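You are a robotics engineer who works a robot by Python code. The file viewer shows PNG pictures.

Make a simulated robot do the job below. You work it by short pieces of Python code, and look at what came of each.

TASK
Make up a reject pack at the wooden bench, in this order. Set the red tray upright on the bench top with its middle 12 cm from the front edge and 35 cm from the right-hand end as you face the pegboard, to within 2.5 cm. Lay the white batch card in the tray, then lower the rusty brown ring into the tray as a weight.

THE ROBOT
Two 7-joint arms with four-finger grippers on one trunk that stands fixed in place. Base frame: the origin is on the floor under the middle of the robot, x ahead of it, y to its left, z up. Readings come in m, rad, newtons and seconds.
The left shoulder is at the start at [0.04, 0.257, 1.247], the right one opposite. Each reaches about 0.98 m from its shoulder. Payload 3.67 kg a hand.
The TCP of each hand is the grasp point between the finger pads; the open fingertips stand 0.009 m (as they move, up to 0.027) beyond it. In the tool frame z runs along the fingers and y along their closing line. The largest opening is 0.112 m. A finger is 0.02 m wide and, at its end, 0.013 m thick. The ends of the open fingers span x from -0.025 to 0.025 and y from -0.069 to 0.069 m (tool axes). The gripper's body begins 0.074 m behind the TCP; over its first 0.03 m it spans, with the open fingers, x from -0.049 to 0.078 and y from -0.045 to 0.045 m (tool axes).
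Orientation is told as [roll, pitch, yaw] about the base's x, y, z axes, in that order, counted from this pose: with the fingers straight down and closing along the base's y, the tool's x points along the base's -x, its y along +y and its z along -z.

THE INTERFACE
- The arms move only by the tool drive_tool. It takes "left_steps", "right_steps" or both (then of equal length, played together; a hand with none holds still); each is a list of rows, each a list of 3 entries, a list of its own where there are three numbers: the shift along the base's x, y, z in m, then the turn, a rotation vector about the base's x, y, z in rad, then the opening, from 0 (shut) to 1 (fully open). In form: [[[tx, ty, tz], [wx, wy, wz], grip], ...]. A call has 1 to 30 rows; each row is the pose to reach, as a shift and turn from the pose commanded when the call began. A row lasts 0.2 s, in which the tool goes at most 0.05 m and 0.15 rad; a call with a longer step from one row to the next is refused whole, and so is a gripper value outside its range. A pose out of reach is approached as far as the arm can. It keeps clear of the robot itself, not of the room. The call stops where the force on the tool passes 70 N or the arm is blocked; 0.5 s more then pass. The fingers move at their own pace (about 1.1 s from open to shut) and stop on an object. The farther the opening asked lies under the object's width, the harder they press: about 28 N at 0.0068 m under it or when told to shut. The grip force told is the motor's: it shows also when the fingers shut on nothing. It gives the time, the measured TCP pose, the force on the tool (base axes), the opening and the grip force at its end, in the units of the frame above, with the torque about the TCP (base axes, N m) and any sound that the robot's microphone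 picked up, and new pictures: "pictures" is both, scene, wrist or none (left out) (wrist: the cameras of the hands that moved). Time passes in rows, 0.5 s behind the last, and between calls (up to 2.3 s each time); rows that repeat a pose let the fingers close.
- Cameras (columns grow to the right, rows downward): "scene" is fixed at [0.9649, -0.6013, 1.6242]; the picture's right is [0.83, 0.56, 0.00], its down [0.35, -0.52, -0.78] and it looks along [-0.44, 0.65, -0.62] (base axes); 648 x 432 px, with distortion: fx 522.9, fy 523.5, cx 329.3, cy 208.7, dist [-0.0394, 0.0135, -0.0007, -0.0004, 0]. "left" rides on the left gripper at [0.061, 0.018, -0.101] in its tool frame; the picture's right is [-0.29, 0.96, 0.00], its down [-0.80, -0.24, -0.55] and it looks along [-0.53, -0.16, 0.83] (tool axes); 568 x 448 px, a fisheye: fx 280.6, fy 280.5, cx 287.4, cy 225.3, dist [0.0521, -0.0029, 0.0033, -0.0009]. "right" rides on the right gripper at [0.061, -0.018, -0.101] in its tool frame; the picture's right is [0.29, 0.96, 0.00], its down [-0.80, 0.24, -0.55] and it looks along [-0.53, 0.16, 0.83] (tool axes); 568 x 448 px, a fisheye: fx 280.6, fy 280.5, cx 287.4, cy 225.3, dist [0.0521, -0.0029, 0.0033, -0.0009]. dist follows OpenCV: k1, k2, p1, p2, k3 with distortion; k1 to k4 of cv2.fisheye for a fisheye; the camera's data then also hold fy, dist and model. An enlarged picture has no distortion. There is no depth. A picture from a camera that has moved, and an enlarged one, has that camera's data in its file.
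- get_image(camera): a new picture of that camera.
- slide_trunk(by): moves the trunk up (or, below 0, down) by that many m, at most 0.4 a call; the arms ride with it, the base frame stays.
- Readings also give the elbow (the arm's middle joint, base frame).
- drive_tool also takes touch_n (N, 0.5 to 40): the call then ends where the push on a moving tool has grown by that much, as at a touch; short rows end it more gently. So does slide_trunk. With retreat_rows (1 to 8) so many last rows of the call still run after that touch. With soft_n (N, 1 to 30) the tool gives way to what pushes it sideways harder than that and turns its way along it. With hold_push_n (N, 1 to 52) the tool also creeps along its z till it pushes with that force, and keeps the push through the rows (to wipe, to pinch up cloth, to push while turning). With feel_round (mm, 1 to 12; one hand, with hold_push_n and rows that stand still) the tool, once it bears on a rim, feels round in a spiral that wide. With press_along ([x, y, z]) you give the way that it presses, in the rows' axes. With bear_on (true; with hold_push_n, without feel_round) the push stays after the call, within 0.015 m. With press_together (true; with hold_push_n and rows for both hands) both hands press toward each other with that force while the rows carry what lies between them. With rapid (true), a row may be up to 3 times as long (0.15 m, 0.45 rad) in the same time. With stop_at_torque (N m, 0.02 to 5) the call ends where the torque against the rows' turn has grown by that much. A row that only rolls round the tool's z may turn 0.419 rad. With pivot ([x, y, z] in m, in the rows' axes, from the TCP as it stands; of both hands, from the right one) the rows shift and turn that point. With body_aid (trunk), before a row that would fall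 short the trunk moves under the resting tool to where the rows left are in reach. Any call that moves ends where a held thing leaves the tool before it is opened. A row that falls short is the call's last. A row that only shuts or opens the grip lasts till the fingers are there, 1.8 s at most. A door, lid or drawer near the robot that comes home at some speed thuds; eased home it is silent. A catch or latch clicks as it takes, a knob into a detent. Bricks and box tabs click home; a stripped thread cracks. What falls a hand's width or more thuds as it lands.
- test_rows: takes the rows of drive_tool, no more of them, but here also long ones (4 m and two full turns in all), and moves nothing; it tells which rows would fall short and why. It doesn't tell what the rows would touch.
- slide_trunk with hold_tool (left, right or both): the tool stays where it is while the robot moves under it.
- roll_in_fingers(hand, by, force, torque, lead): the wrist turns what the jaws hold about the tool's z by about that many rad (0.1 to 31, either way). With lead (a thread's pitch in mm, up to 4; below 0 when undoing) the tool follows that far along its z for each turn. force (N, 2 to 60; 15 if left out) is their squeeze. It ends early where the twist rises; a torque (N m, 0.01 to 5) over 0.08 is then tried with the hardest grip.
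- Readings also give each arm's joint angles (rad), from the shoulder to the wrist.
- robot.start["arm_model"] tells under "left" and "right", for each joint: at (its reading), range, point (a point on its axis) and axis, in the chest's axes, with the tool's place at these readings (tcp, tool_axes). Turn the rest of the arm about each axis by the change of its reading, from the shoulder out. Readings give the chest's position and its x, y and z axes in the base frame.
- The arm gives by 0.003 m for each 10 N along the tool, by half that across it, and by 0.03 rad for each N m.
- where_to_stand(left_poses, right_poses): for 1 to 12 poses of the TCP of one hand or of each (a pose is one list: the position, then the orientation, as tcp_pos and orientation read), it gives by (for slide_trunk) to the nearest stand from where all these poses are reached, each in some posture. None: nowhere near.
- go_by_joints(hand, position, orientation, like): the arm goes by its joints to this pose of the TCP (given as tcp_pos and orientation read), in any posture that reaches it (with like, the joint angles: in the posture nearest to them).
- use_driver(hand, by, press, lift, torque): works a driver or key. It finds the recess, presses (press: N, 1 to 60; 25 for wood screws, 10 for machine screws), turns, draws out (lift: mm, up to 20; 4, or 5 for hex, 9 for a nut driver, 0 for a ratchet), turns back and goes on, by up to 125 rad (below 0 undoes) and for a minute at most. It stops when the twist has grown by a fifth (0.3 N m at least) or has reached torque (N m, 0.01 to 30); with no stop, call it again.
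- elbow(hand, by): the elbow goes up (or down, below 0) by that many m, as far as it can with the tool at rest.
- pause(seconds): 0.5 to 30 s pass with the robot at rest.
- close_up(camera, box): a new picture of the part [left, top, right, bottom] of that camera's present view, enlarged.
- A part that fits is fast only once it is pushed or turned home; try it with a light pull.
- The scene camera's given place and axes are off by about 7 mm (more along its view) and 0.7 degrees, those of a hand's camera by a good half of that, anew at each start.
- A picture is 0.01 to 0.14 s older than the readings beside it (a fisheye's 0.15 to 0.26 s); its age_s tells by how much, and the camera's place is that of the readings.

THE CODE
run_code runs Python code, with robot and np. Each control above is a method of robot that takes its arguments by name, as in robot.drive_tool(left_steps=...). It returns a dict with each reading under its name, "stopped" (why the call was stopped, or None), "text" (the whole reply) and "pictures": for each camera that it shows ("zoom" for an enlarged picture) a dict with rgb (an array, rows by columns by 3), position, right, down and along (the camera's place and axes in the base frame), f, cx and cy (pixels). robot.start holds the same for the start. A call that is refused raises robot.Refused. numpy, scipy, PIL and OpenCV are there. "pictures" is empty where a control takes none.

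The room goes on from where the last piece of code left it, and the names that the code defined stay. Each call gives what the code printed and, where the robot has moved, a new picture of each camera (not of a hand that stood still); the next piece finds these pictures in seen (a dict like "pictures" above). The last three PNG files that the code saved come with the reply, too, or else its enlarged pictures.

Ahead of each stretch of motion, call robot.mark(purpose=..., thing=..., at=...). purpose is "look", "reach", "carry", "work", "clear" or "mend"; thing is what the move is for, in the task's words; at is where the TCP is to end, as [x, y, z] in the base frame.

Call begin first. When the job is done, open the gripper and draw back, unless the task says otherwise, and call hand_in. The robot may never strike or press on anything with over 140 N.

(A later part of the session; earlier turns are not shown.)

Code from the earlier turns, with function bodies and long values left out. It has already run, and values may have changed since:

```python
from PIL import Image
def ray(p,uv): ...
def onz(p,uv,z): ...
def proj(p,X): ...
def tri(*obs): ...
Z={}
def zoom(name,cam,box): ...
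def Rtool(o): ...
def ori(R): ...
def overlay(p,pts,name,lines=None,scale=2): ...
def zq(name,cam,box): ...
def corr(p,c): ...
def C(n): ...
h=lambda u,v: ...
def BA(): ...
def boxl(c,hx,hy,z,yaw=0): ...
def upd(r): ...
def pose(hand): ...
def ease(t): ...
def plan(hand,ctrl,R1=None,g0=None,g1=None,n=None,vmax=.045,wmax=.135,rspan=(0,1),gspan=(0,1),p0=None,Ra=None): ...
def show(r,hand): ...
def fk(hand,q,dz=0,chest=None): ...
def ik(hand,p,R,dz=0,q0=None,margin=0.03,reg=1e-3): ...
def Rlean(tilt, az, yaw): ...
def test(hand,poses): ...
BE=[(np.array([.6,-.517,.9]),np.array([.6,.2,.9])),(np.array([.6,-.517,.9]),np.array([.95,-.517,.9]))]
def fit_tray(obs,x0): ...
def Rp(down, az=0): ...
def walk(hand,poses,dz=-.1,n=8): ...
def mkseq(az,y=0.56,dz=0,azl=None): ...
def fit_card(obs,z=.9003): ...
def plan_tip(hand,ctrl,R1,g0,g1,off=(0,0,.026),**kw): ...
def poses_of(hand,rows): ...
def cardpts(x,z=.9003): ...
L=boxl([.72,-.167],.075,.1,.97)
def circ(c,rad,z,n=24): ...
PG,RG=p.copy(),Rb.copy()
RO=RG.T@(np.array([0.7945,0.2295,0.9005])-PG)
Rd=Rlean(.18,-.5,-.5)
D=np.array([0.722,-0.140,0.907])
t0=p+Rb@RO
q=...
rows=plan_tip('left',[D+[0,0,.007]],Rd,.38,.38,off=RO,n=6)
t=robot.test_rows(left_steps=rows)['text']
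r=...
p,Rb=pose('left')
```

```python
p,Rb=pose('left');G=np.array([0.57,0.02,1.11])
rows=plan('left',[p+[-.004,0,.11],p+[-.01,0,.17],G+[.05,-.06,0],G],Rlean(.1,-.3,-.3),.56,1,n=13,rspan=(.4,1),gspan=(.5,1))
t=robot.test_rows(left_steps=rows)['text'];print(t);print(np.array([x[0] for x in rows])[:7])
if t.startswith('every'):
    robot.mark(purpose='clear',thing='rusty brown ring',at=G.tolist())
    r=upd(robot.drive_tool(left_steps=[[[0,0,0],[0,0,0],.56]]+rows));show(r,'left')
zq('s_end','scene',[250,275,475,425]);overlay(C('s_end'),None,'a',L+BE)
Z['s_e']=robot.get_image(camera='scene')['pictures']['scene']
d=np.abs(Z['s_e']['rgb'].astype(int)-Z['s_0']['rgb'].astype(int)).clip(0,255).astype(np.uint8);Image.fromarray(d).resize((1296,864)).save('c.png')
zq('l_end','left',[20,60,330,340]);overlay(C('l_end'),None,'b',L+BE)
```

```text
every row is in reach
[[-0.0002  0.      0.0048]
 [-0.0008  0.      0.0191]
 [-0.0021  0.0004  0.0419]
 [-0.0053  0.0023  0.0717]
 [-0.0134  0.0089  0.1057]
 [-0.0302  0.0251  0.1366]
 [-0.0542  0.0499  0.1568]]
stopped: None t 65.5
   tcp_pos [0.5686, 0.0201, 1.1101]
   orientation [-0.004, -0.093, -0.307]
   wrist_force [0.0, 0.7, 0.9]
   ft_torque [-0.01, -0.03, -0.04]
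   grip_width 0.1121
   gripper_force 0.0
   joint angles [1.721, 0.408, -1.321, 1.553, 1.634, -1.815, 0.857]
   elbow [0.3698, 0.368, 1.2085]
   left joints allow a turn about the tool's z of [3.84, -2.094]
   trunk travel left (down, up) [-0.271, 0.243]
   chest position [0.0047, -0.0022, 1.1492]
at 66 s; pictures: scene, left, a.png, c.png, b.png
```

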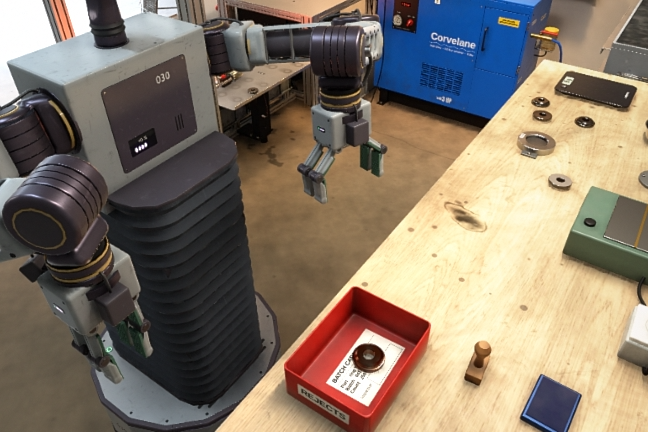

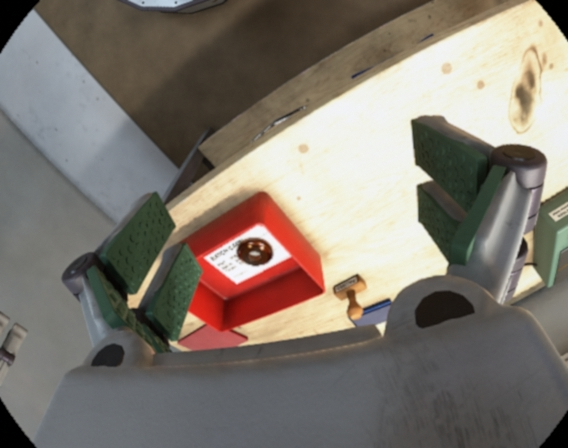

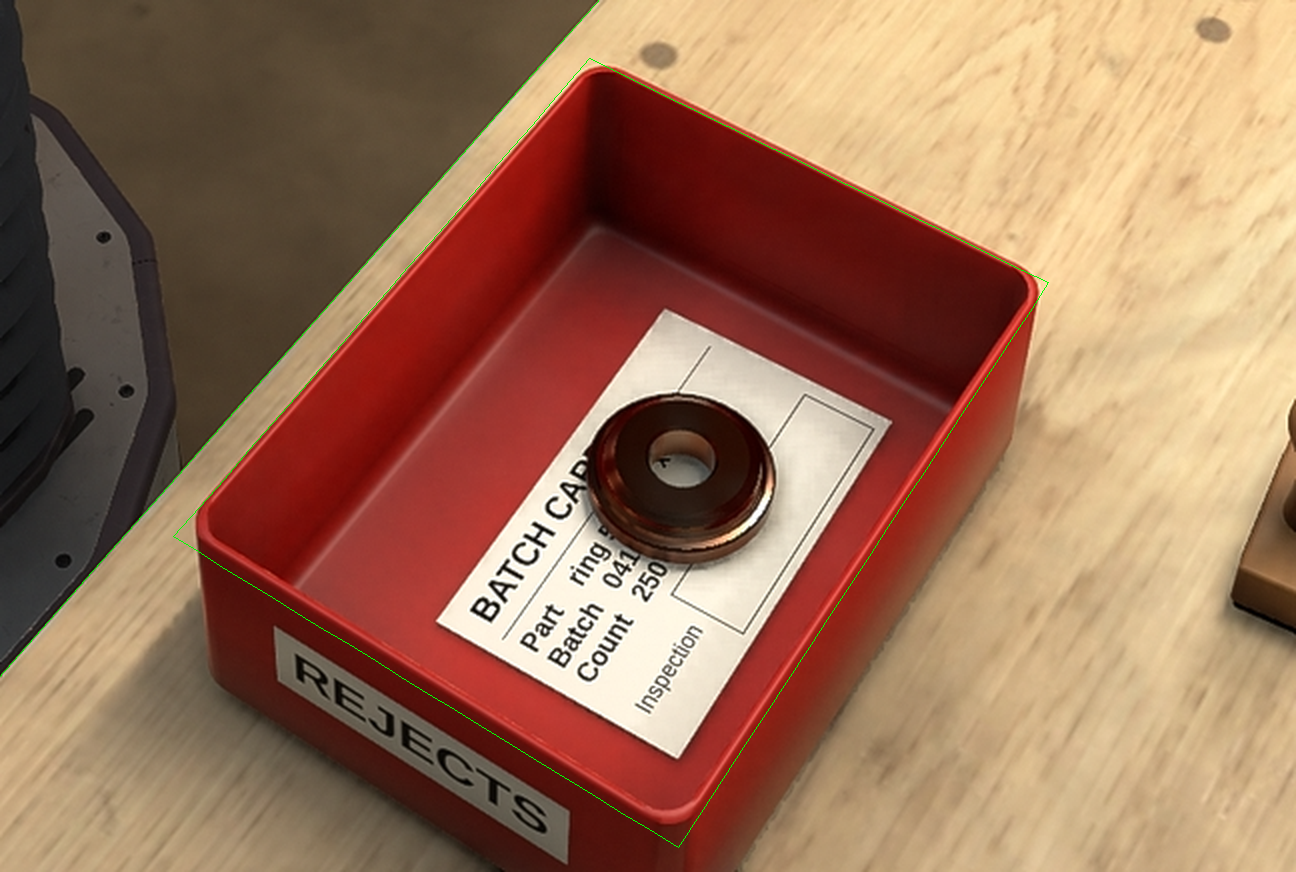

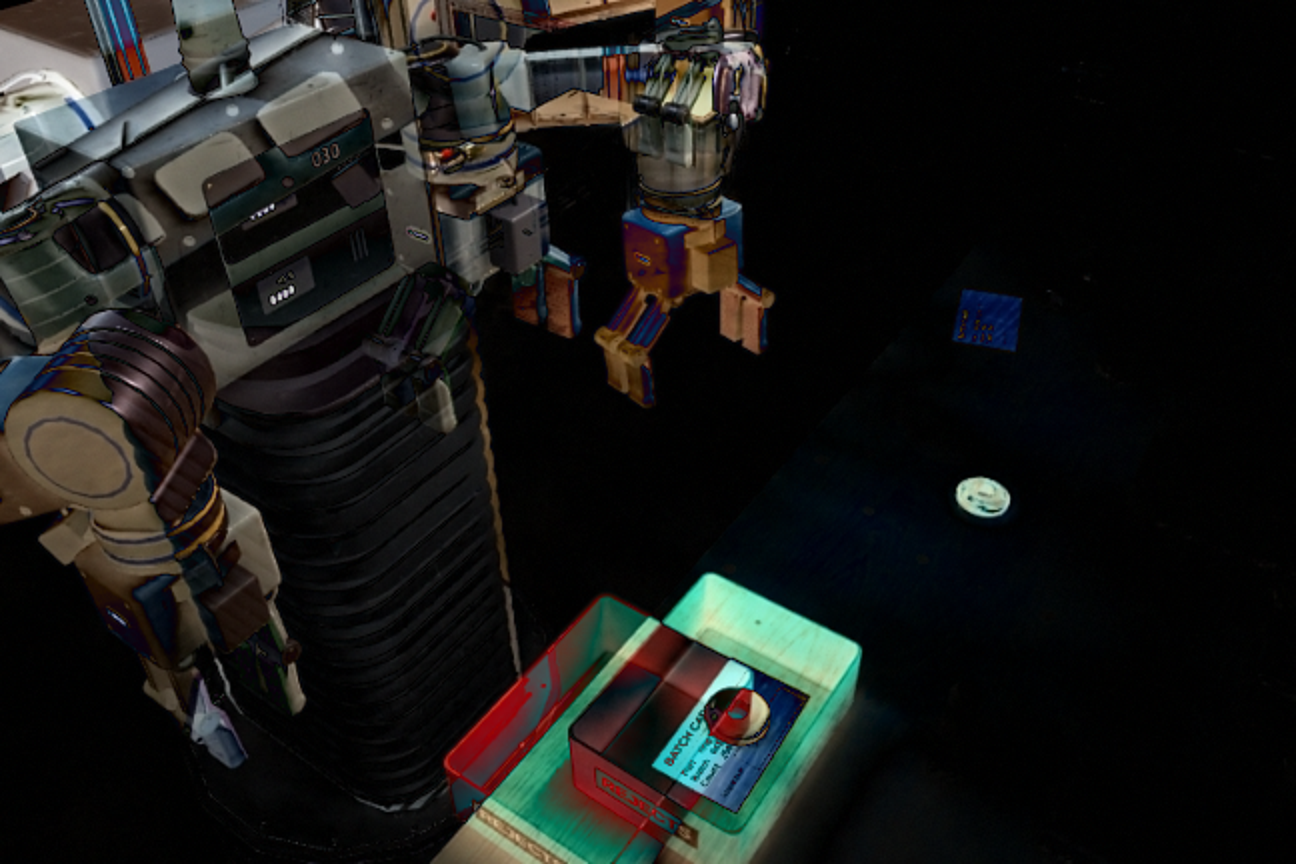

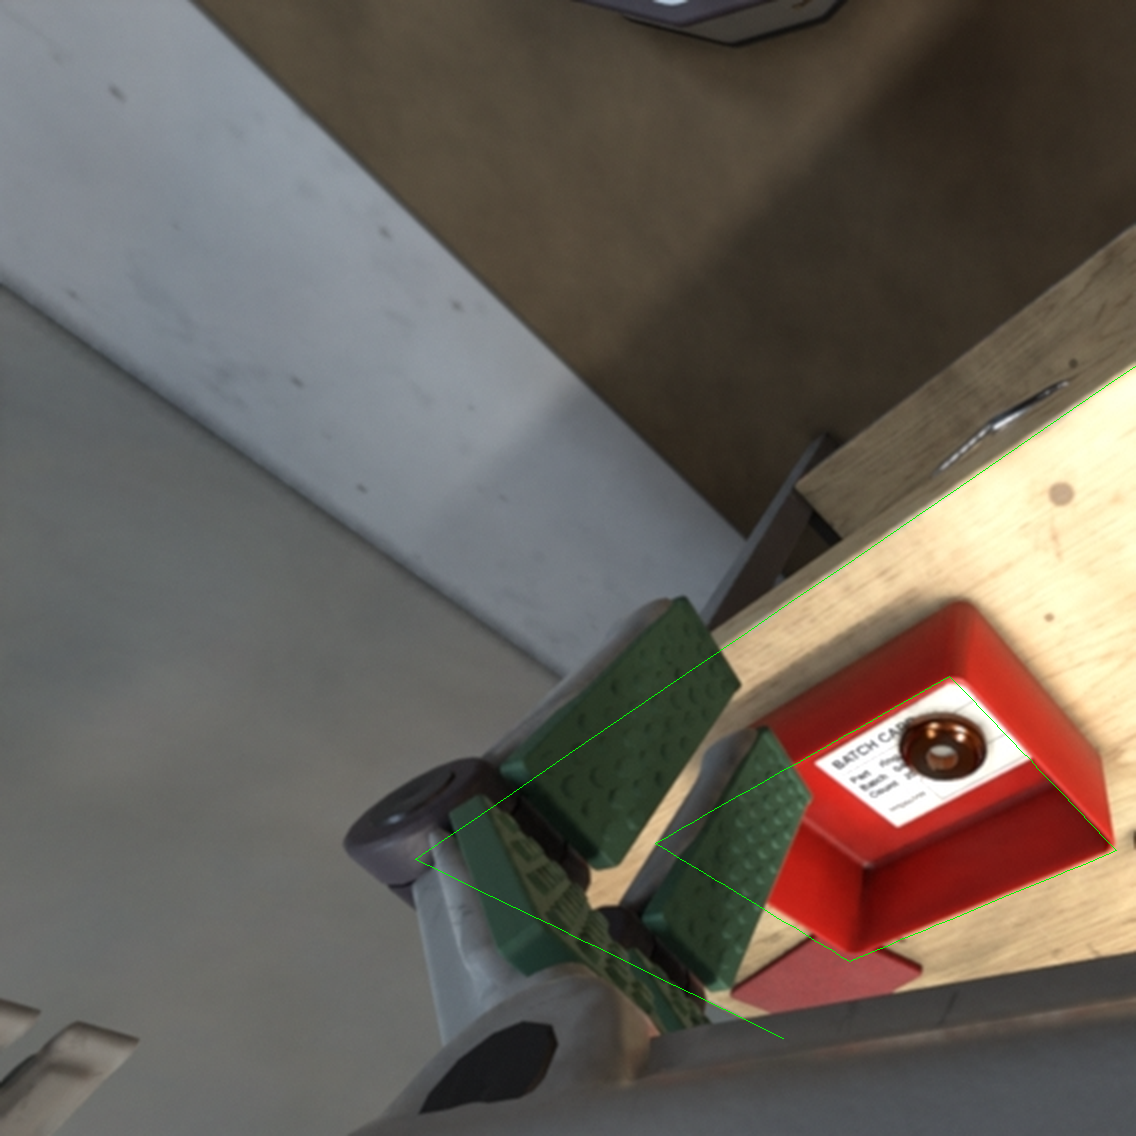

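```python
tf=fit_tray([('s_end','f',h(203,502)),('s_end','f',h(578,75)),('s_end','l',h(622,69)),('s_end','l',h(1026,270)),('s_end','b',h(1033,305)),('s_end','b',h(703,810)),('s_end','r',h(207,549)),('s_end','r',h(645,818))],[.72,-.167,0])
c1=onz(C('r_1'),h(77,33),.9);c2=onz(C('l_r17'),h(91,533),.9);print(c1,c2)
for c in(c1,c2): print('from front',tf[0]-c[0],'from right end',tf[1]-c[1])
```

```text
tray [ 0.72   -0.1654 -0.0028] res [-0.      0.0003  0.0002 -0.0008 -0.0005  0.0003  0.0002  0.0005]
[ 0.5991 -0.5173  0.9   ] [ 0.5986 -0.5079  0.9   ]
from front 0.12089867266445431 from right end 0.3519421569993382
from front 0.12137770373929835 from right end 0.3425466255277504
at 66 s; pictures: none, as the robot has not moved
```

Request:
hand_in()

```text
Handed in.
```

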